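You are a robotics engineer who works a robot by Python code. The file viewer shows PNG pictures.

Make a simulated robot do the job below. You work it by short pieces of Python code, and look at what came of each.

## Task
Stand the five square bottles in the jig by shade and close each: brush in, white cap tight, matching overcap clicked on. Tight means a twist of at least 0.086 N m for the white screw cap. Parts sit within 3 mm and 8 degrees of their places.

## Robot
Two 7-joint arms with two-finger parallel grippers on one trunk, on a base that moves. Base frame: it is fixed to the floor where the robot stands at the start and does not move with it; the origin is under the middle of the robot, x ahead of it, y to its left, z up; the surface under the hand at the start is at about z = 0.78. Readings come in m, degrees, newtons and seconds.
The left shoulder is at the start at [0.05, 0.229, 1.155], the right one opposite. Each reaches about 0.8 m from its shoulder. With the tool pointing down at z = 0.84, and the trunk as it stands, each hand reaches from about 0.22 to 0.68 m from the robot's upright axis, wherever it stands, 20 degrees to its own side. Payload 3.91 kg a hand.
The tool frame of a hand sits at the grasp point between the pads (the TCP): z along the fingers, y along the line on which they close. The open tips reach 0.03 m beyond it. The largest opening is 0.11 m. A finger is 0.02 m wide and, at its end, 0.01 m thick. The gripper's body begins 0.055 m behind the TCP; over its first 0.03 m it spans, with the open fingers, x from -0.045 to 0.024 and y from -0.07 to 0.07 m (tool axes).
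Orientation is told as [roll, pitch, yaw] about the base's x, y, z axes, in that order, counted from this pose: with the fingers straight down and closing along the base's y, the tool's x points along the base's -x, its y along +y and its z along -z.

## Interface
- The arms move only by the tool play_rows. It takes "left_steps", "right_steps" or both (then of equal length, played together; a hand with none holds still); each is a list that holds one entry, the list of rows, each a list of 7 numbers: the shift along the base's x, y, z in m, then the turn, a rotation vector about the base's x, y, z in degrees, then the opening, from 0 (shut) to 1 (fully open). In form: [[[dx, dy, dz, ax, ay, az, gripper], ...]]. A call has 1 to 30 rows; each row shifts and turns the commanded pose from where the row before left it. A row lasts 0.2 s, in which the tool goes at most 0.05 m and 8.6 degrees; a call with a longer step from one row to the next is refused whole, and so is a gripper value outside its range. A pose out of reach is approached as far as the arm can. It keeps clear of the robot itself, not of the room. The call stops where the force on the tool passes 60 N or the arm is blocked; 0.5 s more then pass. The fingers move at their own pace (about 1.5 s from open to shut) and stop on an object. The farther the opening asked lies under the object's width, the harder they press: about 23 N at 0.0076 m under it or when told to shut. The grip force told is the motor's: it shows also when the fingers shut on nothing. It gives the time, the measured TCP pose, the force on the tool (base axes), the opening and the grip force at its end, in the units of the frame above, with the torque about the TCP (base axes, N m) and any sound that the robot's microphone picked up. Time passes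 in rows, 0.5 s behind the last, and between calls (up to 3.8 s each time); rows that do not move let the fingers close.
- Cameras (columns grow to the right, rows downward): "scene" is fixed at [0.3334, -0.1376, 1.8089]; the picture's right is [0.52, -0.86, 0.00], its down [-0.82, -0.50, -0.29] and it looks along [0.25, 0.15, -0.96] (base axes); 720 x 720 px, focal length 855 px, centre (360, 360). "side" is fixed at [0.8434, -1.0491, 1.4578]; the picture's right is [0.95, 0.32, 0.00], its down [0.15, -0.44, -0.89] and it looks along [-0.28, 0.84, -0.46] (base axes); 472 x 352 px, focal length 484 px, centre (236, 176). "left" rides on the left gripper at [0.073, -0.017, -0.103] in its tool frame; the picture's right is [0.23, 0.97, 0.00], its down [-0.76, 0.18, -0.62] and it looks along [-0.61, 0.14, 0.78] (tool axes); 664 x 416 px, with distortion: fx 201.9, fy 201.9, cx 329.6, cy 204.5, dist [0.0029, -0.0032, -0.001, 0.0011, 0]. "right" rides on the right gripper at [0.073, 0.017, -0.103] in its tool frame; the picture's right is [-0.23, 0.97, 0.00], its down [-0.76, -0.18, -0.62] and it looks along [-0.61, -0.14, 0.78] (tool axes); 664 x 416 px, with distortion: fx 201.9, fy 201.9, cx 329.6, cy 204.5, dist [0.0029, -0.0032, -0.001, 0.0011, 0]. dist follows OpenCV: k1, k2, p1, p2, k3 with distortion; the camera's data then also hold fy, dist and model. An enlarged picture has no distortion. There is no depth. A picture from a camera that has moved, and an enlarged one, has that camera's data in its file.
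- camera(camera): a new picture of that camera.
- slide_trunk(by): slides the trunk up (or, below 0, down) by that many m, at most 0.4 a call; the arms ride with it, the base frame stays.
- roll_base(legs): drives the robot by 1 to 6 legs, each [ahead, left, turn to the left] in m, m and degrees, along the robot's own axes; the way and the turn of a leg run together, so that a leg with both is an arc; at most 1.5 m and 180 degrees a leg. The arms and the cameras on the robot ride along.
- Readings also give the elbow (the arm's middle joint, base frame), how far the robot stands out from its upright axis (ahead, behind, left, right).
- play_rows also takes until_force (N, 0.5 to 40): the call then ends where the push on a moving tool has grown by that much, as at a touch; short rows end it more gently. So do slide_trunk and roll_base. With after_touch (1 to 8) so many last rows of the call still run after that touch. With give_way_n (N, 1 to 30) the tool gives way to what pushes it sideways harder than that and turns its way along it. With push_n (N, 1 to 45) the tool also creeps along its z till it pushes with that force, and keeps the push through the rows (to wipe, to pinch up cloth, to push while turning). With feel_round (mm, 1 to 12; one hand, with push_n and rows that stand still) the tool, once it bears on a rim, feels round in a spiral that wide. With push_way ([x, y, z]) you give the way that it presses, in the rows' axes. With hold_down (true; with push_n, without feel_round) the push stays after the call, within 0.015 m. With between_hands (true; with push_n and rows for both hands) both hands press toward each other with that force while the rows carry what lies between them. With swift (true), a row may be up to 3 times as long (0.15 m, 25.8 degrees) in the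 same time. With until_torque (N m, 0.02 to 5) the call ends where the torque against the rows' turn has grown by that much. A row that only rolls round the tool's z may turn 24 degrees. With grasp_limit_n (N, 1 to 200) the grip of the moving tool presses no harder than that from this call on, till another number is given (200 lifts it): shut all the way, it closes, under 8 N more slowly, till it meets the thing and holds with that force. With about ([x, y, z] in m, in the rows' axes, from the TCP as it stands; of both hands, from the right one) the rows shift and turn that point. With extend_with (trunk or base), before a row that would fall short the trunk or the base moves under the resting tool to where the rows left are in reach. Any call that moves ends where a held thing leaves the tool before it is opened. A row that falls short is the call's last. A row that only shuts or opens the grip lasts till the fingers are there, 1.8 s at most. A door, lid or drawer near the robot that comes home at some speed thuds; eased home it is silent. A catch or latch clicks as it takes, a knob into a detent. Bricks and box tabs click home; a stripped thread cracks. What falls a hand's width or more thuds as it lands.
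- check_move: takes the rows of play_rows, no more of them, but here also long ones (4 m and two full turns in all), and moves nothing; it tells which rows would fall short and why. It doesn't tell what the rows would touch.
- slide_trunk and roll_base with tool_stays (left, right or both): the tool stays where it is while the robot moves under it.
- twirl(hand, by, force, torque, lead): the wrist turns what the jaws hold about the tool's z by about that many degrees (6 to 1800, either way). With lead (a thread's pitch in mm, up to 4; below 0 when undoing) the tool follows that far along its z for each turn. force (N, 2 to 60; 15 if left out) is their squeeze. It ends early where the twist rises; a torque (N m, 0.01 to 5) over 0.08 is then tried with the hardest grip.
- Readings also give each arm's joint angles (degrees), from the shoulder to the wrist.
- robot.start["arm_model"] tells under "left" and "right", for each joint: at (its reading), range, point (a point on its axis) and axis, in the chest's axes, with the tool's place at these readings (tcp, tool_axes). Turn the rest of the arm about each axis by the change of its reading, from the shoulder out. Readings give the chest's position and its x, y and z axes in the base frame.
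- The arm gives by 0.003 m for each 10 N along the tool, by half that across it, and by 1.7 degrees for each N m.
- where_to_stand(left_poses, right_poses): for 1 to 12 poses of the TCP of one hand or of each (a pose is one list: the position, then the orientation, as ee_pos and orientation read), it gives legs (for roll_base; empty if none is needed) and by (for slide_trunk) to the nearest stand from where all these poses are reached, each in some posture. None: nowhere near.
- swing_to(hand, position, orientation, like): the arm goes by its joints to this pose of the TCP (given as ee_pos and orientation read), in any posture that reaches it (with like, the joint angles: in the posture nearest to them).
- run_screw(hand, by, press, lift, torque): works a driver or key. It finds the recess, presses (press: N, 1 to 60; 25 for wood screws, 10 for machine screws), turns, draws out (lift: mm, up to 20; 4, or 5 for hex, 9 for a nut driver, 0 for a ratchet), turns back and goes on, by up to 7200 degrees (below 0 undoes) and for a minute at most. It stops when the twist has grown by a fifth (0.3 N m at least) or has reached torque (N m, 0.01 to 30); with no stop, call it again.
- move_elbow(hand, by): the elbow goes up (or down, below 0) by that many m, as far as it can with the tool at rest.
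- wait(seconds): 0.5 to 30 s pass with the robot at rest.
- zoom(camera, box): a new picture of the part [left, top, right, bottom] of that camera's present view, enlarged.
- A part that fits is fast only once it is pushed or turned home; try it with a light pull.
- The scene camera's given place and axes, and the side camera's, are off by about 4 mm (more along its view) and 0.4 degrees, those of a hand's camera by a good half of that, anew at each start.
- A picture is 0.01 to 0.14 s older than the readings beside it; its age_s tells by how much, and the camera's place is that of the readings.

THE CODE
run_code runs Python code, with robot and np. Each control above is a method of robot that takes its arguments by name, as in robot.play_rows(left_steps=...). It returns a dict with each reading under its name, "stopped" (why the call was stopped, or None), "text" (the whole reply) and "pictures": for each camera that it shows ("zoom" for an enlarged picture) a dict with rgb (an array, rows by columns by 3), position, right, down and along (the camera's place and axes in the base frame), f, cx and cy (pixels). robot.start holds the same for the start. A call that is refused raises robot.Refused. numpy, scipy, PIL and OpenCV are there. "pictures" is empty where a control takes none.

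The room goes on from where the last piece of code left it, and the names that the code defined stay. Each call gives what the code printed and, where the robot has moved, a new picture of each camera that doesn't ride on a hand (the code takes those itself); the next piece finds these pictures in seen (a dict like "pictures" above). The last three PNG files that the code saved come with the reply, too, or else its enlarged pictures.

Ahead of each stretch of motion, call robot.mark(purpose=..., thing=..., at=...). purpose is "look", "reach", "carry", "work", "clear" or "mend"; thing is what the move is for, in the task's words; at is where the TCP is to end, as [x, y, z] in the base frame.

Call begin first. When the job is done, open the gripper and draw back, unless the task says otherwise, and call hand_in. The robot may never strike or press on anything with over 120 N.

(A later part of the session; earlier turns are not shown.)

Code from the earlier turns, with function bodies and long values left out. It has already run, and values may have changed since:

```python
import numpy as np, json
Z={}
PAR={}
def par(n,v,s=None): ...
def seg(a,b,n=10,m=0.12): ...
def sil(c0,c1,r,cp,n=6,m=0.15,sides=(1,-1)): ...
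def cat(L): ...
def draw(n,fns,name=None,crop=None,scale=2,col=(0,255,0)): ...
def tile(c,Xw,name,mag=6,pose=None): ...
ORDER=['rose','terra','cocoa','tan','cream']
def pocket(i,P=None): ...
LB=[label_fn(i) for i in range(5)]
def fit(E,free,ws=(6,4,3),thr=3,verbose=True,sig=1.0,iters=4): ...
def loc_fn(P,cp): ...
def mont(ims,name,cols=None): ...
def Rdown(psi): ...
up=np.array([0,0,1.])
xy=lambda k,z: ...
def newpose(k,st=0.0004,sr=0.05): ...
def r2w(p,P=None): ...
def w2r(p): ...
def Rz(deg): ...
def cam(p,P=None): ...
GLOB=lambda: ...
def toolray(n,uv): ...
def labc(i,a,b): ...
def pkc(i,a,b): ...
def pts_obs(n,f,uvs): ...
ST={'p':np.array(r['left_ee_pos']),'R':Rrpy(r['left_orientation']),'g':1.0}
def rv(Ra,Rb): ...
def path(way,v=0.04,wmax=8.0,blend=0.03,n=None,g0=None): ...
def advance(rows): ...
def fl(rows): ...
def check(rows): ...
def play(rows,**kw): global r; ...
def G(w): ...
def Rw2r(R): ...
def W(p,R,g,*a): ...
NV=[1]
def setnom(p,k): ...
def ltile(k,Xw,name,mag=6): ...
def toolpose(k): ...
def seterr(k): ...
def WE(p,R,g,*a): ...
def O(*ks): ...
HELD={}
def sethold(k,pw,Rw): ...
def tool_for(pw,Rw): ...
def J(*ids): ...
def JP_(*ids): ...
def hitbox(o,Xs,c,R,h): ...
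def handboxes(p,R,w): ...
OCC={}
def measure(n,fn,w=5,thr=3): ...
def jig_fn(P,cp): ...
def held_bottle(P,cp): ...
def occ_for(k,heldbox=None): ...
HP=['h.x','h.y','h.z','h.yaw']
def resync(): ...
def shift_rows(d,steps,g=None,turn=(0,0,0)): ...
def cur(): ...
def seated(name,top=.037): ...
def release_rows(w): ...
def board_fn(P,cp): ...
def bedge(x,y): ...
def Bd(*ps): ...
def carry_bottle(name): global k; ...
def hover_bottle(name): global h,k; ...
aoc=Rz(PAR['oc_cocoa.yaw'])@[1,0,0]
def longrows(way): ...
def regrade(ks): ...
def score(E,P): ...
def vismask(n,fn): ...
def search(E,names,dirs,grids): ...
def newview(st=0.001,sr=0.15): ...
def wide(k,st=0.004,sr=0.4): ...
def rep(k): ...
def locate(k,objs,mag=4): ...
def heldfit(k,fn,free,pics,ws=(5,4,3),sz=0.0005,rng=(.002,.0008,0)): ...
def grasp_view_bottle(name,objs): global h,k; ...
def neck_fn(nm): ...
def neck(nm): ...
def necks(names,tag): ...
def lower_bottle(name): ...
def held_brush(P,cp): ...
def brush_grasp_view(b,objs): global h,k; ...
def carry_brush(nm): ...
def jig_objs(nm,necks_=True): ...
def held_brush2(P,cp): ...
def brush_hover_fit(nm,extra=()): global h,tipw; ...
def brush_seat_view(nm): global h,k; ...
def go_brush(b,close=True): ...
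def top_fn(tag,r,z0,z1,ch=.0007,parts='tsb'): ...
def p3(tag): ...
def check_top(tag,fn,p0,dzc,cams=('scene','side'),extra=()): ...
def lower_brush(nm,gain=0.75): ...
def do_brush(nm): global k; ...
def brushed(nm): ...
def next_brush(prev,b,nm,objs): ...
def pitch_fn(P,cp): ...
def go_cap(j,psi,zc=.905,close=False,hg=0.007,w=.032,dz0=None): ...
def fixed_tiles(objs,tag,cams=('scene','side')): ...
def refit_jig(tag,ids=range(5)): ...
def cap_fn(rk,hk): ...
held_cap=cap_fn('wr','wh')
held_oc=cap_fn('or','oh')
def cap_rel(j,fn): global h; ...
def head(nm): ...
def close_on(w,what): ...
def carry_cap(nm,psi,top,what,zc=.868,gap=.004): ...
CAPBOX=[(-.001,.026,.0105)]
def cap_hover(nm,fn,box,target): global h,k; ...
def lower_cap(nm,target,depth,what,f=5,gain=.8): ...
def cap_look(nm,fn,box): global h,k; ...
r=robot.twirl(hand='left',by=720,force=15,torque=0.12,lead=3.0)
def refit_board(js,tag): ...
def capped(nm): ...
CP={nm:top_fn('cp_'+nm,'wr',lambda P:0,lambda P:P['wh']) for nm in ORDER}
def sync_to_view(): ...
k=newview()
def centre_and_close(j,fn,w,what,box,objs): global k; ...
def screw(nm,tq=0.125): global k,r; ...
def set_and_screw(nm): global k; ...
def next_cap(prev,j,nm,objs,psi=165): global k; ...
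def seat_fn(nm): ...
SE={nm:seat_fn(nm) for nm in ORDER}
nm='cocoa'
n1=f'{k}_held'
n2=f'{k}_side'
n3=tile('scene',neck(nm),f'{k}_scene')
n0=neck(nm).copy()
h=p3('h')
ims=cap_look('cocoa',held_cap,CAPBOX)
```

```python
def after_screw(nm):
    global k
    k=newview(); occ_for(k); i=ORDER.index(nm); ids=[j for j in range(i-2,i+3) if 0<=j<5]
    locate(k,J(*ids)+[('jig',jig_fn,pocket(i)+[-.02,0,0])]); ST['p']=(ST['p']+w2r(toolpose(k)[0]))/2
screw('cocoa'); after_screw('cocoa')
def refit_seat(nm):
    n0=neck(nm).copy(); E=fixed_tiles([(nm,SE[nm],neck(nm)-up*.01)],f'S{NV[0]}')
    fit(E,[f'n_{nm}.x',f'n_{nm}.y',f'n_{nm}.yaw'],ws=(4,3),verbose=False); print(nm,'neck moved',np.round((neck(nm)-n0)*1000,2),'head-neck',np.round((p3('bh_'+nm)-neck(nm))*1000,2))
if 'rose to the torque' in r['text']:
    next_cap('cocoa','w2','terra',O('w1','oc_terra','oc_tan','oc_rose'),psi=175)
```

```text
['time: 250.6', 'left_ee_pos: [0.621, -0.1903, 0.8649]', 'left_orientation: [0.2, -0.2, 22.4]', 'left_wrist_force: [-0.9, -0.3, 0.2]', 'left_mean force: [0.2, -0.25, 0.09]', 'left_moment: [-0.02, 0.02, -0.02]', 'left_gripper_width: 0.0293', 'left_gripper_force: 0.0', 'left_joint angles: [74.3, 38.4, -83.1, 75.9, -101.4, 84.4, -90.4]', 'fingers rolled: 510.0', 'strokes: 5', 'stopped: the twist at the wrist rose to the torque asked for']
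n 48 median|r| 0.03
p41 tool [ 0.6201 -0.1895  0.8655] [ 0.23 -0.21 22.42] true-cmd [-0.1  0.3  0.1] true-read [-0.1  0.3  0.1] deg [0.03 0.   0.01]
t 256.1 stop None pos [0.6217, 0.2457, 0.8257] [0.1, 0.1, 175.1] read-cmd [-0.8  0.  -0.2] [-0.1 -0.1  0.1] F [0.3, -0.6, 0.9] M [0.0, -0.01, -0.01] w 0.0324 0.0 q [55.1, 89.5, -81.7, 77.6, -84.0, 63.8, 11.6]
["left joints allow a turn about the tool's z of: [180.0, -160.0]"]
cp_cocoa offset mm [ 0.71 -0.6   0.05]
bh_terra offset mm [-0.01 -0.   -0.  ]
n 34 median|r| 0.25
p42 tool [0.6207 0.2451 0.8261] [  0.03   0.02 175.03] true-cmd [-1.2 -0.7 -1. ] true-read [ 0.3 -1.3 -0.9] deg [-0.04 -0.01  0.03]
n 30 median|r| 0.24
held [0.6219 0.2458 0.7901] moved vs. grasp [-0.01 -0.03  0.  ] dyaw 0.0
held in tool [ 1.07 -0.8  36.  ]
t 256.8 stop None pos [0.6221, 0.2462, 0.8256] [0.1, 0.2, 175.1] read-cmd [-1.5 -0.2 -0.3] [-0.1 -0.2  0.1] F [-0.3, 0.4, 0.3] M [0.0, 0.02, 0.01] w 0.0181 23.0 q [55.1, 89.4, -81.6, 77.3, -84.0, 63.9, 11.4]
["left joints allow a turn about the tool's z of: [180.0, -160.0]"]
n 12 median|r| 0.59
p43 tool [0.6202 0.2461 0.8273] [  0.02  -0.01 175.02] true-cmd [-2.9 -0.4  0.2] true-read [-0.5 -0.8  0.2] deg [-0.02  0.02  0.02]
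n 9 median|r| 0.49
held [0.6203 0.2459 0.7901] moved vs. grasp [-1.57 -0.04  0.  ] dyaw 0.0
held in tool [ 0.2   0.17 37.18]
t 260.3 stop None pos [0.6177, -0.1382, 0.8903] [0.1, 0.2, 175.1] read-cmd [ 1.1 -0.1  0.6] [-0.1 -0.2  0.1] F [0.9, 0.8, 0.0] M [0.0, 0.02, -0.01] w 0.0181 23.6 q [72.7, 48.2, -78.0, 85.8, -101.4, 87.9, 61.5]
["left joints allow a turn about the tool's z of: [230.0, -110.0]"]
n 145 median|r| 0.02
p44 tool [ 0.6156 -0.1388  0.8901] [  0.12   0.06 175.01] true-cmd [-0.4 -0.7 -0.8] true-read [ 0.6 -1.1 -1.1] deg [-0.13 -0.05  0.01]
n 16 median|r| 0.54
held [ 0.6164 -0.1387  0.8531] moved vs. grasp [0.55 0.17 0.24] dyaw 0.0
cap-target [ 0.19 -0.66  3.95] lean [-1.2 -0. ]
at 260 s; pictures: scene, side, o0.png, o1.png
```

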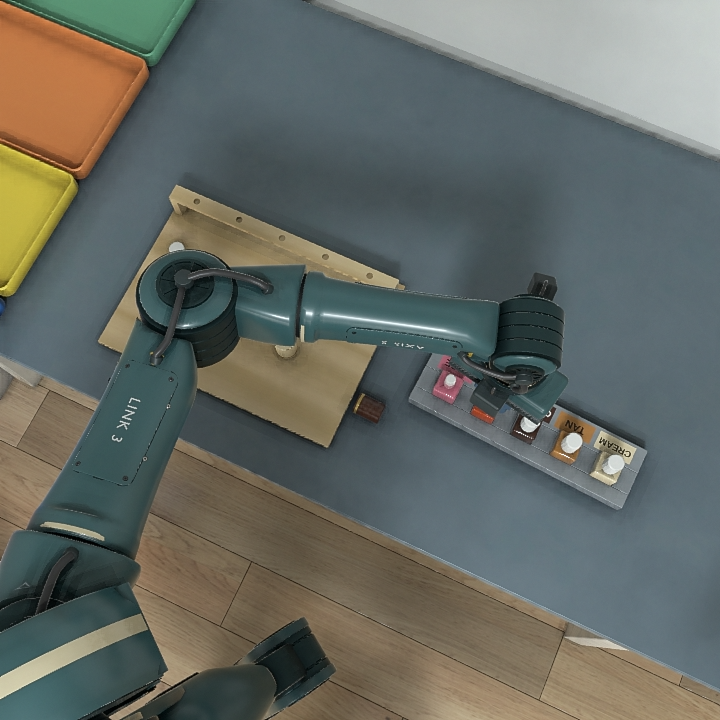

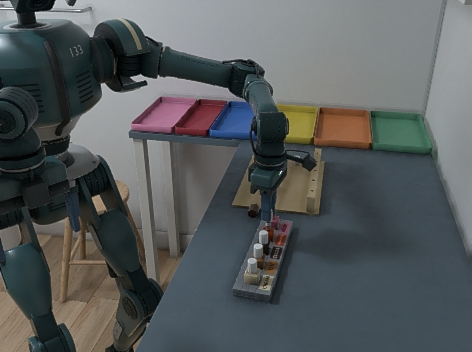

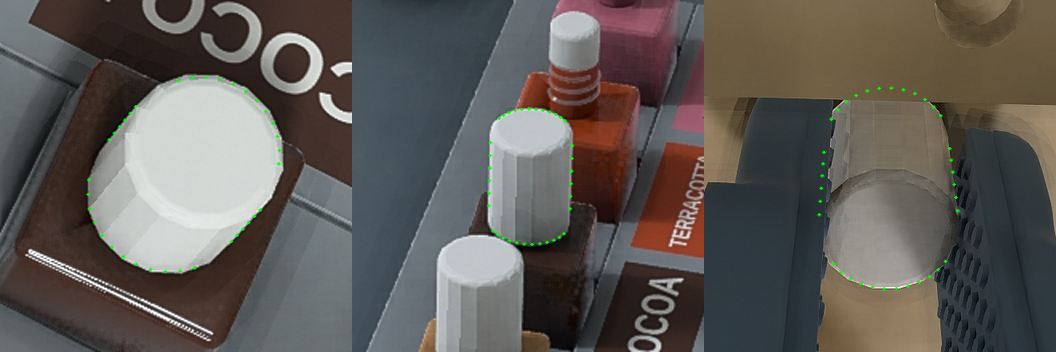

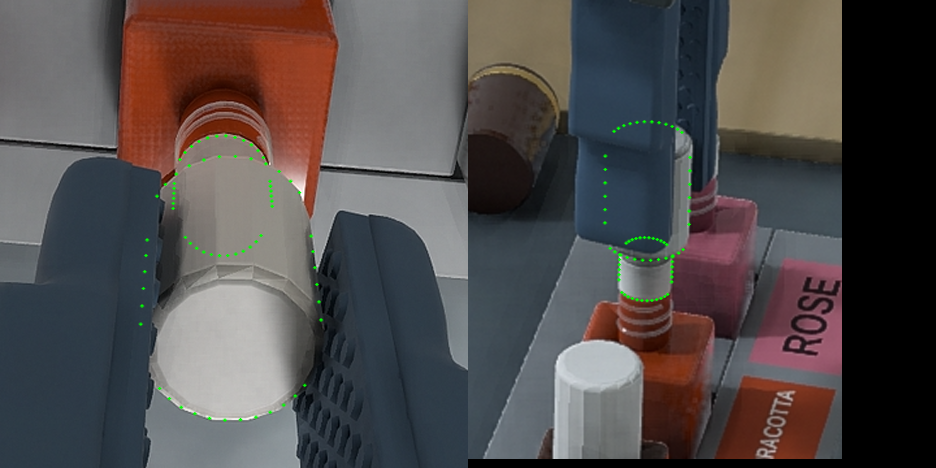

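```python
def set_and_screw(nm):
    global k,h
    n1=f'{k}_held'; n2=f'{k}_side'; n0=neck(nm).copy()
    fit([(n,SE[nm]) for n in(n1,n2)],[f'n_{nm}.x',f'n_{nm}.y',f'n_{nm}.yaw'],ws=(4,3)); print('neck moved',(neck(nm)-n0)*1000)
    tg=head(nm); tg[:2]=(tg[:2]+(neck(nm)[:2]+n0[:2])/2)/2
    fit([(n1,held_cap),(n2,held_cap)],HP[:3]+['h.a','h.b'],ws=(4,3)); h=p3('h'); print('cap-target',(h-tg)*1000)
    zb_=lower_cap(nm,tg,0.022,'white cap onto the '+nm+' bottle')
    ims=cap_look(nm,held_cap,CAPBOX); dz=h[2]-neck(nm)[2]
    if -0.0105<dz<-0.006 and r['stopped']:
        screw(nm); after_screw(nm)
        n2=tile('side',neck(nm),'sv'); ims.append(draw(n2,LB,scale=1.7,crop=(130,40,350,310)))
    mont(ims,'o1.png')
set_and_screw('terra')
```

```text
n 51 median|r| 0.64
neck moved [-0.0564  0.2073  0.    ]
n 23 median|r| 0.45
cap-target [ 0.1957 -0.4921  4.1349]
t 262.9 stop stopped in row 10 (left hand): the force on the tool changed by as much as was asked; the commanded pose now lies on the row's line, as far along as the tool got pos [0.6157, -0.137, 0.8667] [0.1, 0.2, 175.1] read-cmd [-1.   0.7  4.3] [-0.1 -0.2  0.1] F [0.0, 0.3, 0.8] M [0.02, 0.0, 0.01] w 0.0181 22.7 q [70.7, 47.7, -78.6, 84.6, -102.7, 85.5, 60.9]
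["left joints allow a turn about the tool's z of: [230.0, -110.0]", "stopped in row 10 (left hand): the force on the tool changed by as much as was asked; the commanded pose now lies on the row's line, as far along as the tool got"]
bottom over neck top, mm -8.9
n 141 median|r| 0.05
p45 tool [ 0.6161 -0.138   0.8683] [  0.13   0.05 174.99] true-cmd [ 0.9 -1.1 -0.2] true-read [ 0.9 -1.1 -0.2] deg [-0.13 -0.04 -0.01]
n 15 median|r| 0.42
held [ 0.6168 -0.1379  0.8313] moved vs. grasp [0.56 0.18 0.23] dyaw 0.0
cap-neck [ 0.61  0.14 -8.28]
['time: 295.3', 'left_ee_pos: [0.6176, -0.138, 0.8634]', 'left_orientation: [-0.3, -0.7, 29.3]', 'left_wrist_force: [1.0, -0.6, -0.3]', 'left_mean force: [0.16, -0.1, -0.12]', 'left_moment: [0.01, 0.0, 0.05]', 'left_gripper_width: 0.0297', 'left_gripper_force: 0.0', 'left_joint angles: [69.1, 47.5, -77.0, 84.8, -104.4, 85.9, -84.6]', 'fingers rolled: 520.0', 'strokes: 5', 'stopped: the twist at the wrist rose to the torque asked for']
n 50 median|r| 0.03
p46 tool [ 0.6162 -0.1374  0.8653] [-0.29 -0.72 29.37] true-cmd [ 0.   0.2 -0.4] true-read [ 0.   0.2 -0.4] deg [ 0.02 -0.01  0.06]
at 295 s; pictures: scene, side, o1.png
```

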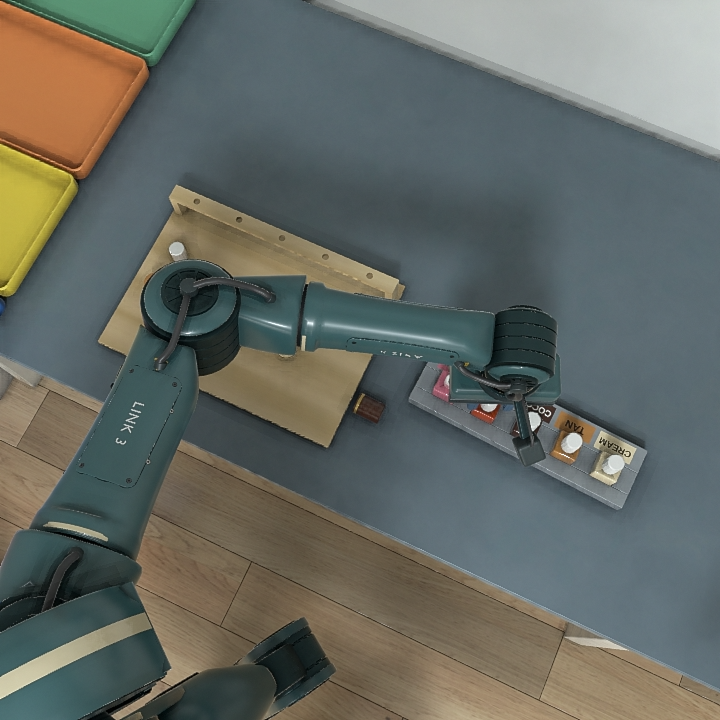

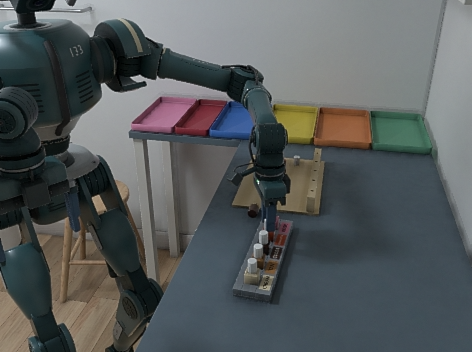

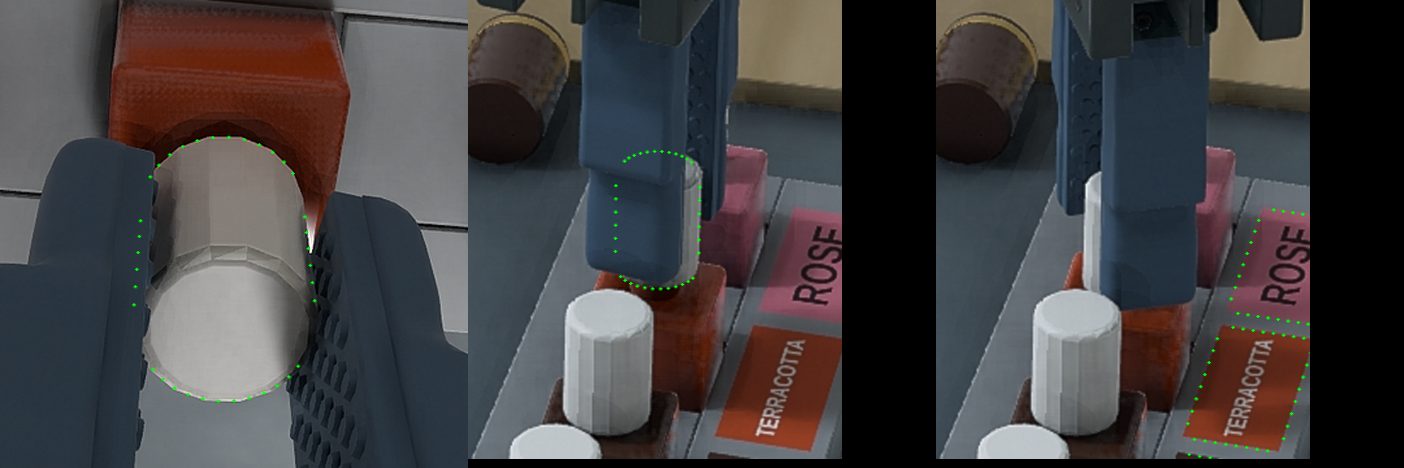

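```python
next_cap('terra','w1','rose',O('oc_terra','oc_tan','oc_rose','oc_cream'),psi=135)
```

```text
t 299.5 stop None pos [0.5924, 0.2964, 0.825] [0.0, 0.1, 134.8] read-cmd [-0.3  0.9 -0.9] [-0.1 -0.1 -0.2] F [0.4, -0.3, 0.1] M [0.03, 0.01, 0.01] w 0.032 0.2 q [50.1, 96.1, -82.6, 78.4, -78.3, 59.2, -36.0]
["left joints allow a turn about the tool's z of: [130.0, -200.0]"]
cp_terra offset mm [0.69 0.01 0.1 ]
bh_rose offset mm [ 0.01  0.01 -0.01]
n 83 median|r| 0.49
p47 tool [0.5907 0.296  0.8261] [  0.13   0.02 134.82] true-cmd [-1.3  0.4 -1. ] true-read [-0.4 -1.2 -0.4] deg [-0.11  0.07 -0.18]
n 36 median|r| 0.29
held [0.592  0.2957 0.7901] moved vs. grasp [-0.09  0.1  -0.  ] dyaw 0.0
held in tool [ 1.08 -0.76 35.95]
t 300.3 stop None pos [0.5933, 0.2942, 0.8263] [0.1, 0.2, 135.0] read-cmd [-0.7 -1.1  0.4] [-0.2 -0.1  0. ] F [0.0, -0.3, 0.1] M [0.01, 0.01, 0.01] w 0.0181 22.8 q [50.1, 95.8, -82.4, 78.3, -78.5, 59.5, -35.5]
["left joints allow a turn about the tool's z of: [130.0, -200.0]"]
n 48 median|r| 0.25
p48 tool [0.5922 0.2948 0.8267] [ -0.07  -0.03 135.03] true-cmd [-1.2 -0.6 -0.4] true-read [ 0.3  0.1 -0.2] deg [ 0.07 -0.03  0.03]
n 14 median|r| 0.75
held [0.5921 0.2949 0.7901] moved vs. grasp [ 0.33 -0.44 -0.  ] dyaw 0.0
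held in tool [-0.08  0.08 36.6 ]
t 303.6 stop None pos [0.6148, -0.087, 0.8879] [0.1, 0.1, 135.1] read-cmd [ 0.3 -0.3 -1.2] [-0.1 -0.   0.1] F [0.2, -0.4, -0.6] M [0.0, -0.02, -0.04] w 0.018 23.4 q [65.9, 55.9, -70.7, 91.0, -103.2, 89.3, 17.9]
["left joints allow a turn about the tool's z of: [190.0, -150.0]"]
n 109 median|r| 0.02
p49 tool [ 0.6135 -0.0862  0.8886] [  0.05   0.04 135.04] true-cmd [-0.5  0.4 -1.7] true-read [ 0.2 -0.3 -1.1] deg [-0.06  0.01  0.04]
n 14 median|r| 0.45
held [ 0.6138 -0.0862  0.8521] moved vs. grasp [ 0.38 -0.01  0.14] dyaw 0.0
cap-target [-0.09  0.38  2.95] lean [-0.7  0.3]
at 304 s; pictures: scene, side, o0.png, o1.png
```

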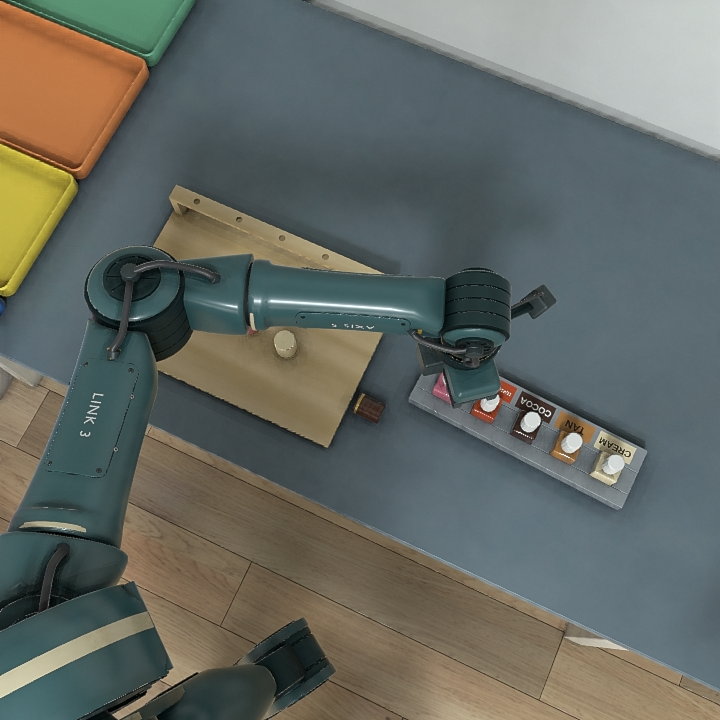

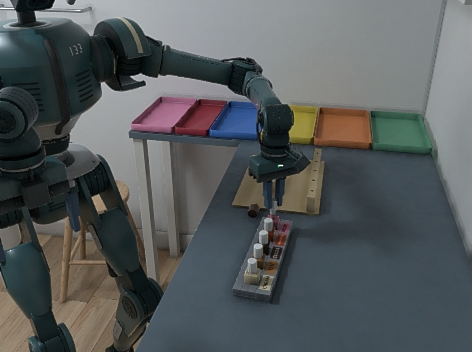

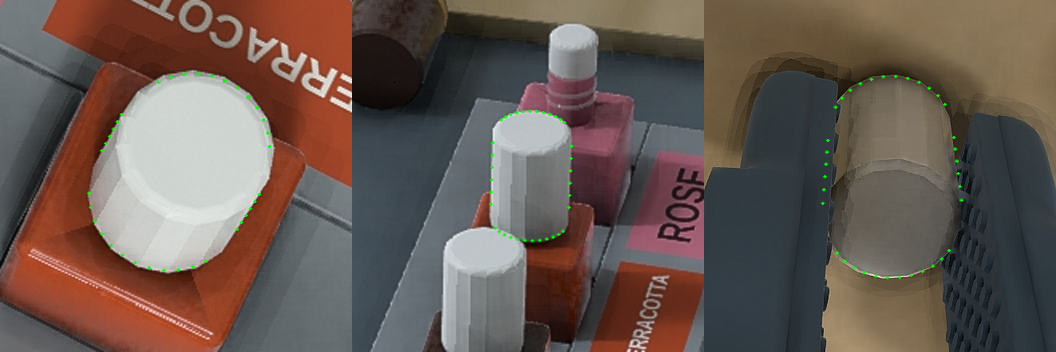

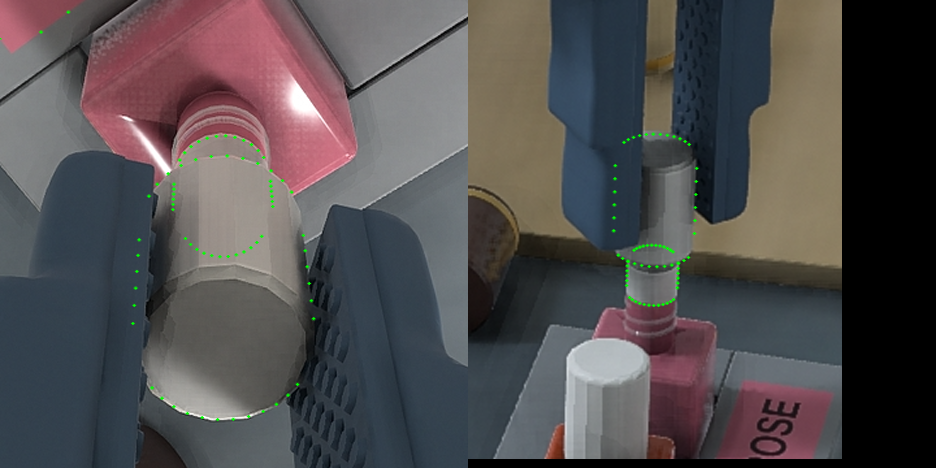

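```python
set_and_screw('rose')
```

```text
n 38 median|r| 0.49
neck moved [0.1819 0.1295 0.    ]
n 32 median|r| 0.69
cap-target [-0.004   0.2285  3.1197]
t 306.2 stop stopped in row 10 (left hand): the force on the tool changed by as much as was asked; the commanded pose now lies on the row's line, as far along as the tool got pos [0.615, -0.0877, 0.868] [0.1, 0.1, 135.0] read-cmd [ 0.3 -0.7  6.2] [-0.1  0.   0. ] F [-0.1, 0.5, 1.1] M [0.01, 0.03, -0.01] w 0.018 23.1 q [64.1, 55.2, -71.4, 89.7, -104.5, 86.9, 17.4]
["left joints allow a turn about the tool's z of: [190.0, -160.0]", "stopped in row 10 (left hand): the force on the tool changed by as much as was asked; the commanded pose now lies on the row's line, as far along as the tool got"]
bottom over neck top, mm -7.4
n 101 median|r| 0.05
p50 tool [ 0.6143 -0.0866  0.8682] [  0.05   0.03 134.99] true-cmd [ 0.5 -0.1 -1.2] true-read [ 0.5 -0.1 -1.2] deg [-0.06  0.02 -0.01]
n 14 median|r| 0.49
held [ 0.6145 -0.0866  0.8318] moved vs. grasp [ 0.34 -0.03  0.14] dyaw 0.0
cap-neck [ 0.6  -0.1  -7.89]
['time: 345.6', 'left_ee_pos: [0.6151, -0.0863, 0.8636]', 'left_orientation: [0.2, 0.5, 158.8]', 'left_wrist_force: [0.4, -0.1, 0.2]', 'left_mean force: [-0.25, -0.25, -0.05]', 'left_moment: [-0.04, -0.06, -0.02]', 'left_gripper_width: 0.0294', 'left_gripper_force: 0.1', 'left_joint angles: [55.3, 53.3, -59.3, 89.8, -110.0, 91.0, 39.5]', 'fingers rolled: 563.0', 'strokes: 6', 'stopped: the twist at the wrist rose to the torque asked for']
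n 101 median|r| 0.02
p51 tool [ 0.6143 -0.0861  0.8635] [  0.29   0.52 158.85] true-cmd [-0.6  0.7 -0.3] true-read [-0.6  0.7 -0.3] deg [-0.09  0.01  0.04]
at 346 s; pictures: scene, side, o1.png
```

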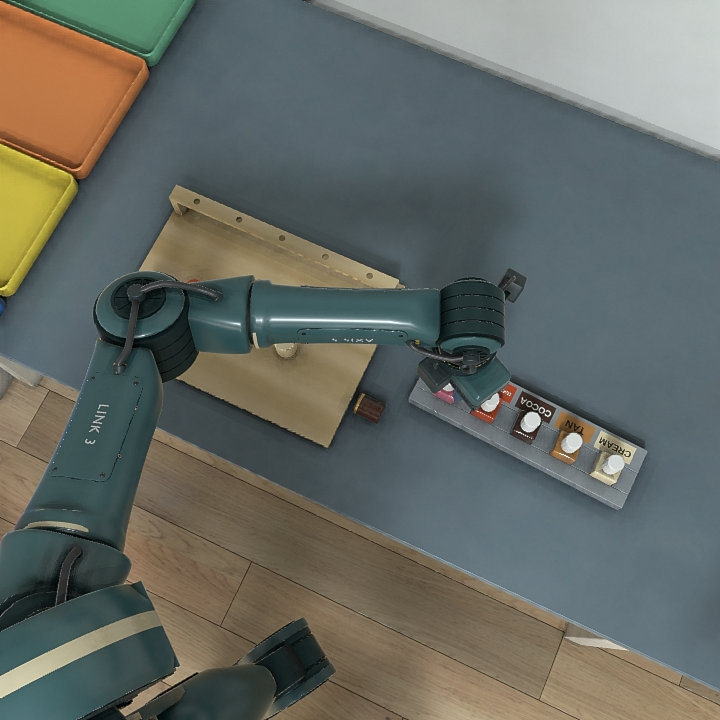

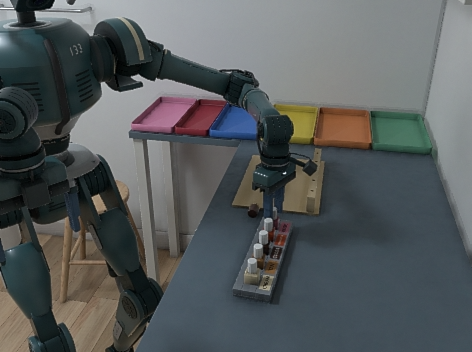

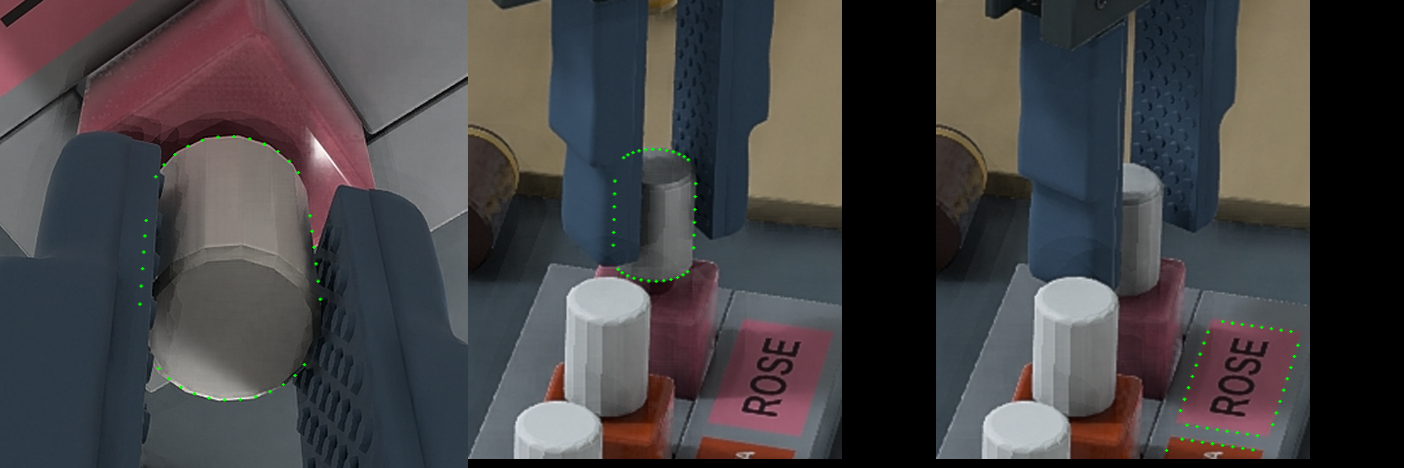

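```python
OCBOX=[(-.001,.034,.014)]
def captop(nm): return p3('cp_'+nm)+up*PAR['wh']
def oc_hover(nm):
    global k,h
    target=captop(nm); k=newview(); occ_for(k,OCBOX); i=ORDER.index(nm); ids=[j for j in range(i-2,i+3) if 0<=j<5]
    locate(k,J(*ids)+[('jig',jig_fn,pocket(i)+[-.01,-.02,0])]+[(f'cp{j}',CP[ORDER[j]],captop(ORDER[j])-up*.012) for j in ids if ORDER[j] not in DONE])
    n1=ltile(k,target+up*.008,'held',4); n2=tile('side',target+up*.005,f'{k}_side'); par('h.a',0,.012); par('h.b',0,.012); Z[n2]['occ']=OCC[k]
    h=heldfit(k,held_oc,HP[:3]+['h.a','h.b'],[n1,n2],rng=(.0012,.0004,0),sz=.0003); ax=HELD['Rw'][:,2]+[PAR['h.a'],PAR['h.b'],0]
    print('overcap-target',np.round((h-target)*1000,2),'lean',np.round(np.degrees(ax[:2]),1))
    return [draw(n1,[held_oc,CP[nm]]+LB,scale=1.3,crop=(160,20,520,380)),draw(n2,[held_oc,CP[nm]],scale=1.7,crop=(130,20,350,310))]
DONE=[]
for nm in ORDER: CP[nm].own='bottle_'+nm
def fetch_oc(nm,psi,objs,pre=None,zc=.905):
    global k
    j='oc_'+nm; go_cap(j,psi,hg=.010,w=.040,zc=zc)
    ims=pre() if pre else []
    check_top('cp_'+nm,CP[nm],p3('cp_'+nm),.012)
    k=newview(); occ_for(k); locate(k,objs+O(j)); im0=cap_rel(j,held_oc)
    if abs(HELD['p'][0])>.003 or abs(HELD['p'][1])>.003: mont(ims+[im0],'o1.png'); print('doubt'); return
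    if abs(HELD['p'][0])<.0015: HELD['p'][0]=0
    if abs(HELD['p'][1])<.002: HELD['p'][1]=0
    im=centre_and_close(j,held_oc,.016,nm+' overcap',OCBOX,objs); mont(ims+[im],'o0.png')
    if not 0.024<r['left_gripper_width']<0.027: print('doubt'); return
    carry_cap(nm,psi,captop(nm),nm+' overcap',zc=.876,gap=.0045)
    mont(oc_hover(nm),'o1.png')
robot.mark(purpose='clear',thing='white cap of the rose bottle',at=list(ST['p']+[0,0,.04]))
def pre():
    ims=check_top('cp_rose',CP['rose'],p3('bh_rose')*[1,1,0]+[0,0,neck('rose')[2]-.012],.012); refit_jig('R3'); return ims
fetch_oc('cream',100,O('oc_rose','oc_terra','oc_tan')+[('ococoa',loc_fn,xy('oc_cocoa',.795)+aoc*.016)],pre)
```

```text
t 348.7 stop None pos [0.5609, 0.1107, 0.83] [0.0, -0.1, 100.3] read-cmd [ 1.2 -0.3  1.1] [0.1 0.  0.3] F [0.1, -0.2, -1.2] M [0.01, 0.01, 0.02] w 0.0405 0.0 q [38.8, 87.8, -63.3, 104.6, -98.3, 67.1, -31.8]
["left joints allow a turn about the tool's z of: [140.0, -200.0]"]
cp_rose offset mm [0.18 0.54 0.17]
jig moved [ 0.  0. -0.]
cp_cream offset mm [-0.01  0.   -0.01]
n 24 median|r| 0.03
p52 tool [0.5589 0.1109 0.8305] [  0.01   0.01 100.  ] true-cmd [-0.2 -0.2  0.4] true-read [-0.3 -0.1 -0.6] deg [-0.01  0.01  0.  ]
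n 36 median|r| 0.38
held [0.5592 0.111  0.7901] moved vs. grasp [ 0.07 -0.08  0.  ] dyaw 0.0
held in tool [-0.11 -0.27 40.41]
t 349.4 stop None pos [0.5608, 0.1108, 0.83] [0.0, -0.1, 100.3] read-cmd [ 1.1 -0.2  1.1] [0.1 0.  0.3] F [0.0, 0.4, -0.1] M [0.04, -0.01, 0.01] w 0.0253 19.8 q [38.8, 87.9, -63.3, 104.7, -98.3, 67.1, -31.7]
["left joints allow a turn about the tool's z of: [140.0, -200.0]"]
Traceback (most recent call last):
  File "code72", line 23, in fetch_oc
    im=centre_and_close(j,held_oc,.016,nm+' overcap',OCBOX,objs); mont(ims+[im],'o0.png')
  File "code62", line 7, in centre_and_close
    k=newview(); HELD['p']=HELD['p']*[0,0,1]; occ_for(k,box); locate(k,objs)
                                                              ~~~~~~^^^^^^^^
  File "code41", line 41, in locate
    fit(E,campar(k),ws=(5,4,3)); rep(k); VIEW[k]['E']=E; return E
    ~~~^^^^^^^^^^^^^^^^^^^^^^^^
  File "code13", line 37, in fit
    rs=np.concatenate(rs)
ValueError: need at least one array to concatenate
at 349 s; pictures: scene, side, 769_zoom.png, 770_zoom.png, 771_zoom.png
```

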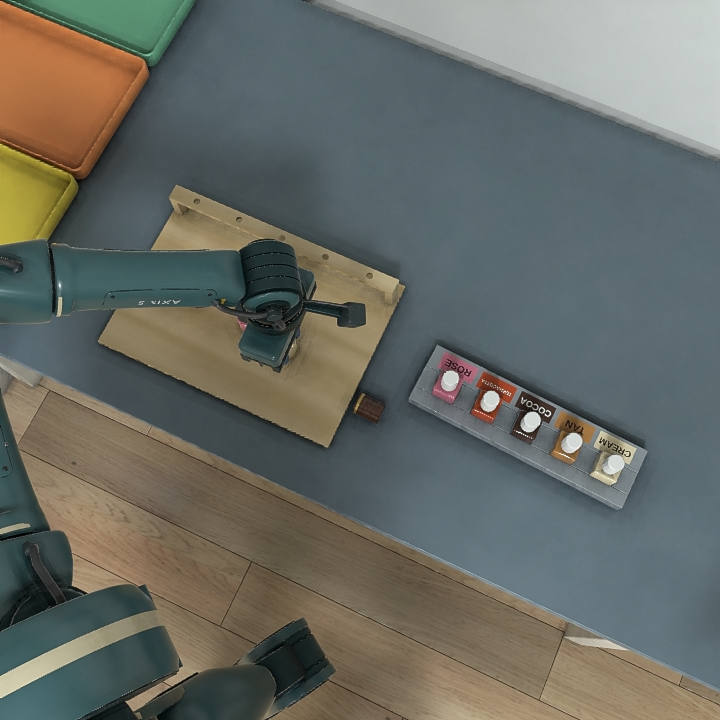

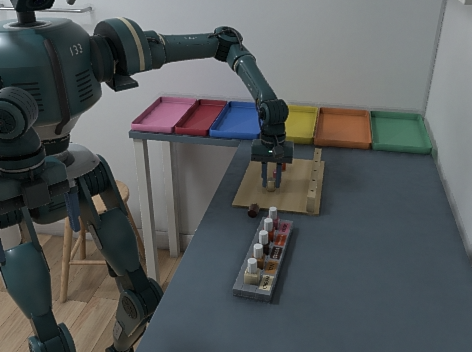

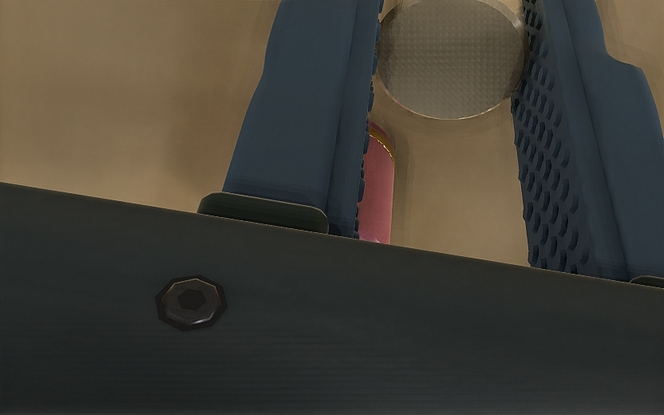

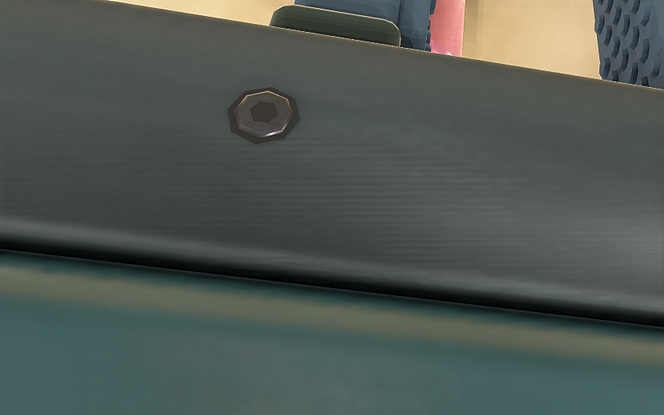

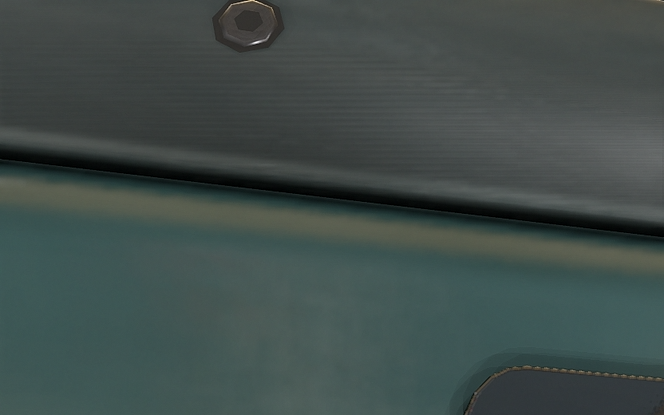

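```python
HELD['p']=np.array([-.0001,0,.0404]); HELD['R']=Rdown(0).T
print({nm:np.round((p3('cp_'+nm)-pocket(nm))*1000,2).tolist() for nm in ORDER})
carry_cap('cream',100,captop('cream'),'cream overcap',zc=.876,gap=.0045)
mont(oc_hover('cream'),'o1.png')
```

```text
{'rose': [0.07, 0.19, 24.31], 'terra': [0.07, 0.11, 24.23], 'cocoa': [0.07, 0.05, 24.19], 'tan': [0.11, 0.01, 24.23], 'cream': [-0.22, 0.29, 24.11]}
t 353.2 stop None pos [0.6272, -0.2946, 0.8972] [-0.1, -0.2, 100.3] read-cmd [ 1.6 -0.7  0.8] [ 0.2 -0.1  0.3] F [0.1, 0.6, 0.9] M [0.0, -0.03, -0.03] w 0.0253 20.1 q [71.9, 16.4, -65.5, 53.5, -115.3, 94.5, -17.4]
["left joints allow a turn about the tool's z of: [150.0, -200.0]"]
n 71 median|r| 0.53
p54 tool [ 0.626  -0.2935  0.8971] [ -0.03  -0.04 100.03] true-cmd [ 0.9  0.2 -0.5] true-read [-0.8  0.7 -1.1] deg [ 0.05 -0.03  0.03]
n 38 median|r| 0.62
held [ 0.6261 -0.2932  0.8567] moved vs. grasp [0.07 0.15 0.03] dyaw 0.0
overcap-target [1.01 0.38 3.99] lean [ 0.2 -0.8]
at 353 s; pictures: scene, side, o1.png
```

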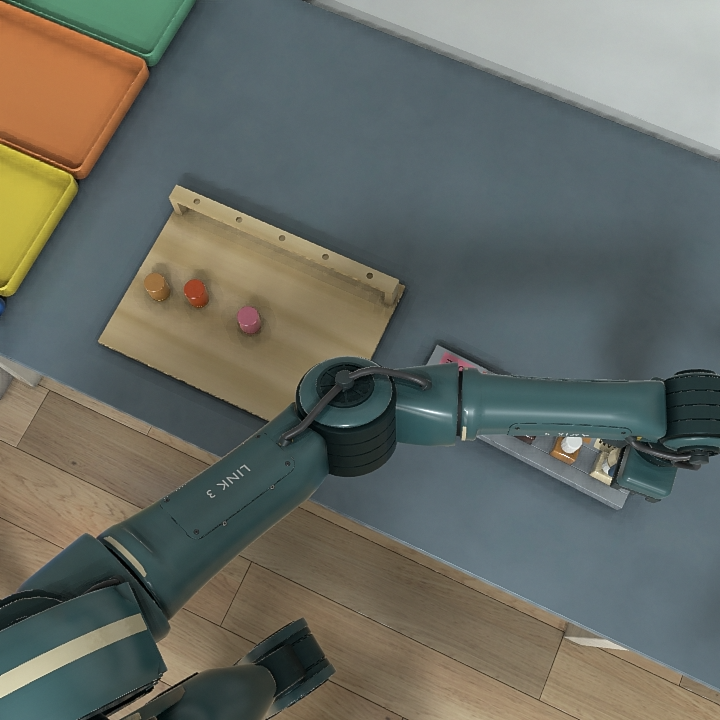

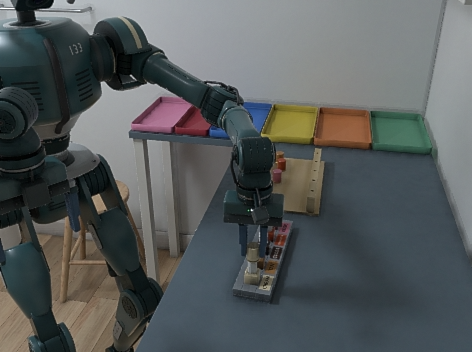

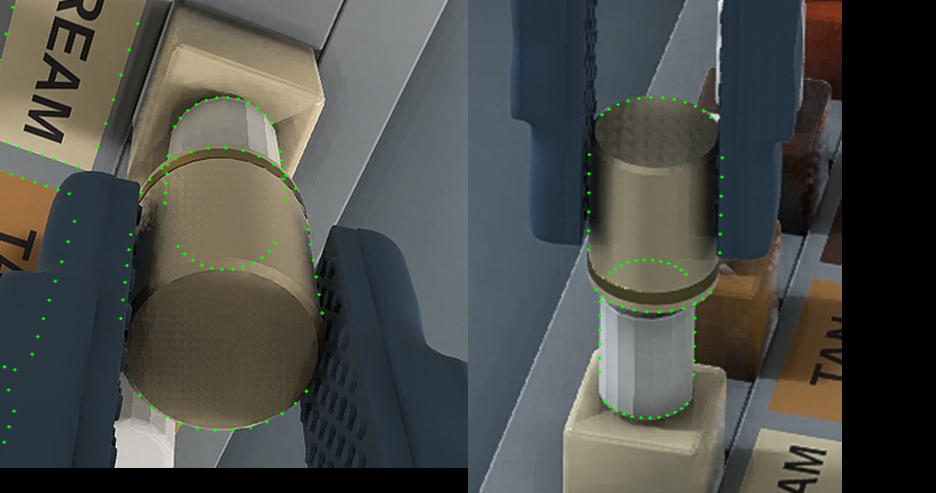

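```python
def oc_look(nm):
    global k,h
    k=newview(); occ_for(k,OCBOX); i=ORDER.index(nm); ids=[j for j in range(i-2,i+3) if 0<=j<5]
    locate(k,J(*ids)+[('jig',jig_fn,pocket(i)+[-.01,-.02,0])])
    n1=ltile(k,neck(nm)+up*.005,'held',4); n2=tile('side',neck(nm)+up*.005,f'{k}_side'); par('h.a',0,.012); par('h.b',0,.012); Z[n2]['occ']=OCC[k]
    h=heldfit(k,held_oc,HP[:3]+['h.a','h.b'],[n1,n2],rng=(.0008,.0004,.0012),sz=.001); print('overcap - white cap bottom',np.round((h-p3('cp_'+nm))*1000,2))
    return [draw(n1,[held_oc],scale=1.3,crop=(160,20,520,380)),draw(n2,[held_oc],scale=1.7,crop=(130,20,350,310))]
lower_cap('cream',captop('cream'),0.027,'cream overcap',gain=.85)
mont(oc_look('cream'),'o1.png')
```

```text
t 355.9 stop None pos [0.6244, -0.2952, 0.8695] [-0.1, -0.1, 100.3] read-cmd [-0.4 -1.1  6.4] [ 0.1 -0.1  0.3] F [-0.3, 1.3, 5.2] M [0.04, 0.02, 0.0] w 0.0253 20.4 q [69.6, 15.8, -66.6, 51.9, -116.1, 91.1, -18.1]
["left joints allow a turn about the tool's z of: [150.0, -200.0]"]
bottom over neck top, mm -16.7
n 51 median|r| 0.72
p55 tool [ 0.6245 -0.2937  0.8679] [-0.01  0.02 99.97] true-cmd [0.2 0.3 3.6] true-read [ 0.8  0.5 -1.5] deg [-0.02 -0.01 -0.03]
n 38 median|r| 0.46
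held [ 0.6249 -0.2939  0.8275] moved vs. grasp [ 0.44 -0.32 -0.04] dyaw 0.0
overcap - white cap bottom [-0.14 -0.31  0.02]
at 356 s; pictures: scene, side, o1.png
```

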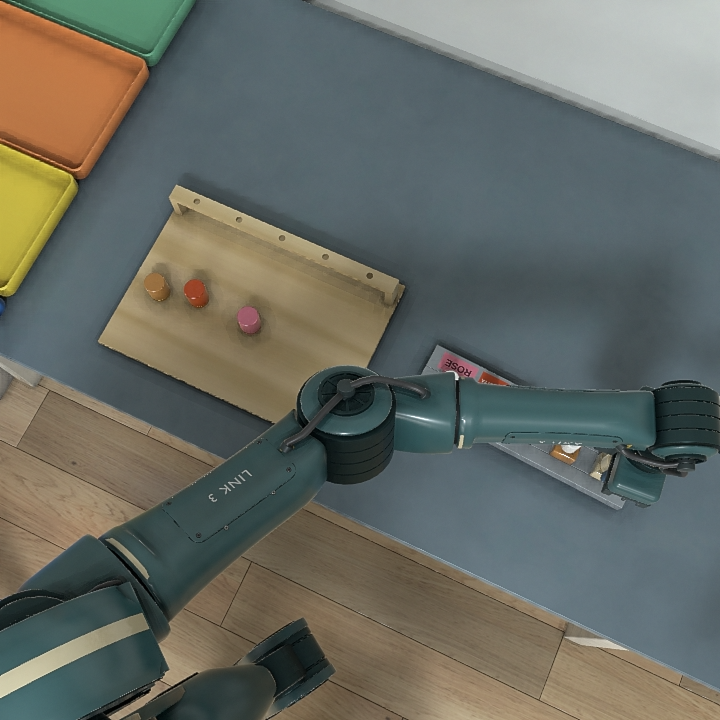

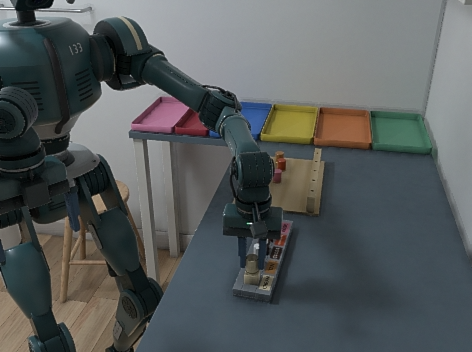

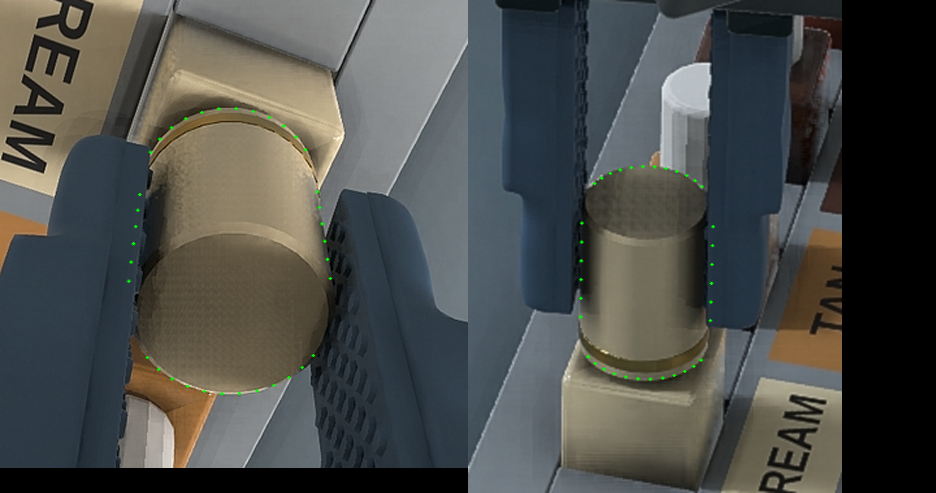

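```python
print(r['text'].split('chest axes')[1])
robot.mark(purpose='work',thing='cream overcap',at=list(np.array(r['left_ee_pos'])-[0,0,.002]))
play([[0]*6+[ST['g']]]*5,push_n=18); resync(); print(r['text'].split('chest axes')[1])
mont(oc_look('cream'),'o1.png')
```

```text
: [[0.8673, -0.4979, 0.0006], [0.4979, 0.8673, 0.0001], [-0.0006, 0.0002, 1.0]]
t 357.1 stop None pos [0.6262, -0.2945, 0.8666] [-0.1, -0.1, 100.2] read-cmd [ 1.4 -0.4  3.5] [ 0.1 -0.1  0.2] F [-0.9, 3.8, 18.1] M [0.19, 0.07, -0.02] w 0.0253 20.1 q [69.6, 15.4, -66.7, 51.0, -116.2, 90.8, -18.4]
["left joints allow a turn about the tool's z of: [150.0, -200.0]", 'heard: snap']
: [[0.8673, -0.4978, 0.002], [0.4978, 0.8673, 0.0002], [-0.0019, 0.0008, 1.0]]
heard: snap
n 48 median|r| 0.65
p56 tool [ 0.6249 -0.2938  0.8666] [ 0.02  0.01 99.97] true-cmd [ 0.1  0.3 -1.3] true-read [ 0.1  0.3 -1.3] deg [-0.02  0.02 -0.03]
n 34 median|r| 0.46
held [ 0.6254 -0.2938  0.8264] moved vs. grasp [ 0.5  -0.16  0.18] dyaw 0.0
overcap - white cap bottom [ 0.29 -0.21 -1.03]
at 357 s; pictures: scene, side, o1.png
```

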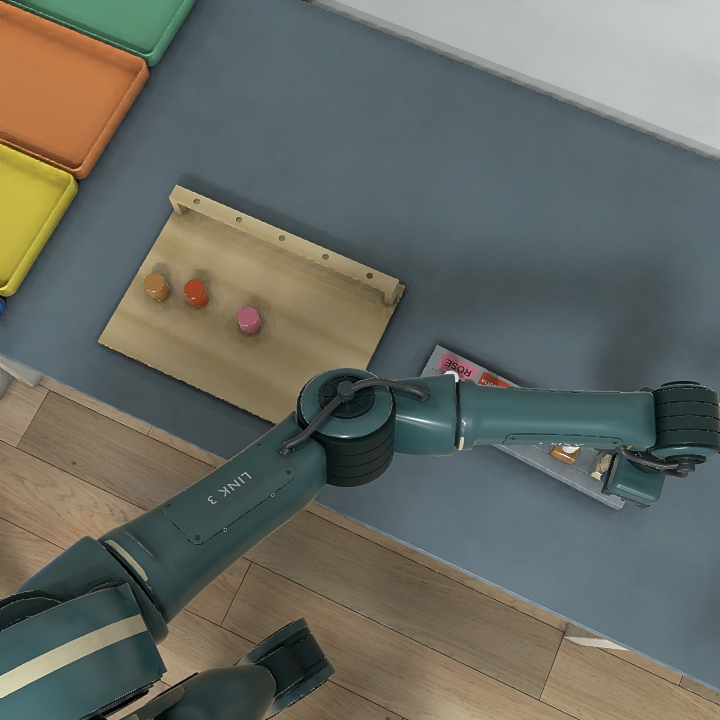

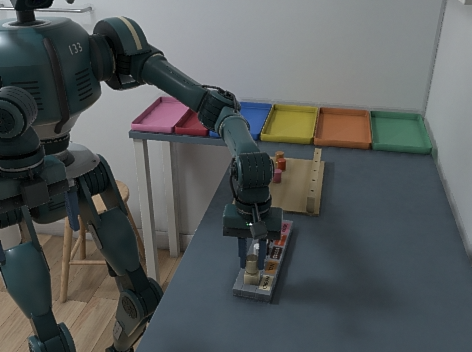

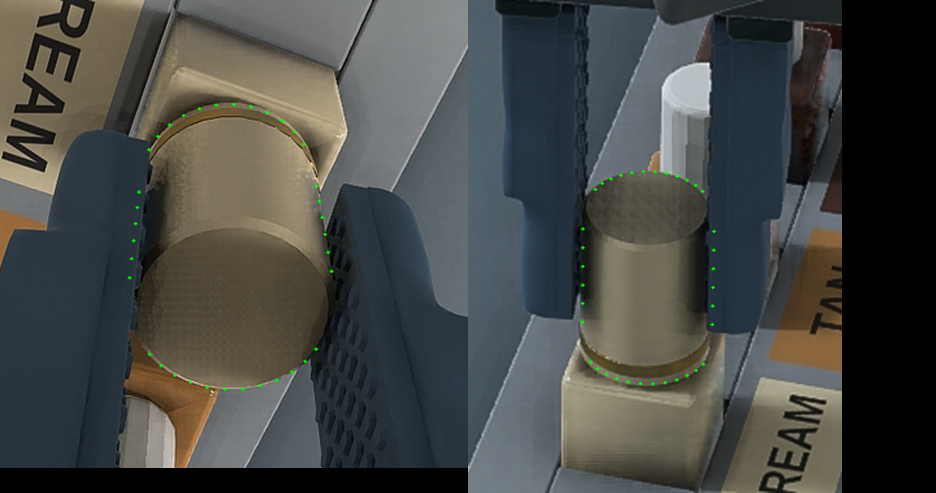

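```python
def pull_check(nm,dz=.004):
    n0=tile('side',neck(nm)-up*.01,'pc0'); z0=r['left_ee_pos'][2]
    robot.mark(purpose='work',thing=nm+' overcap (light pull to check it)',at=list(ST['p']+[0,0,dz]))
    play([[0,0,dz/2,0,0,0,ST['g']]]*2,until_force=4) if False else play([[0,0,dz/2,0,0,0,ST['g']]]*2)
    n1=tile('side',neck(nm)-up*.01,'pc1'); print('hand rose mm',round((r['left_ee_pos'][2]-z0)*1000,1))
    return [draw(n,[SE[nm]],scale=2,crop=(160,60,320,300)) for n in(n0,n1)]
mont(pull_check('cream'),'o1.png')
```

```text
t 357.8 stop None pos [0.6263, -0.2945, 0.8667] [0.0, -0.1, 100.2] read-cmd [ 0.9 -0.3 -4. ] [0.1 0.  0.2] F [-1.2, 3.1, 11.0] M [0.14, 0.03, -0.02] w 0.0253 20.4 q [69.6, 15.6, -66.7, 51.3, -116.1, 90.9, -18.3]
["left joints allow a turn about the tool's z of: [150.0, -200.0]"]
hand rose mm 0.1
at 358 s; pictures: scene, side, o1.png
```

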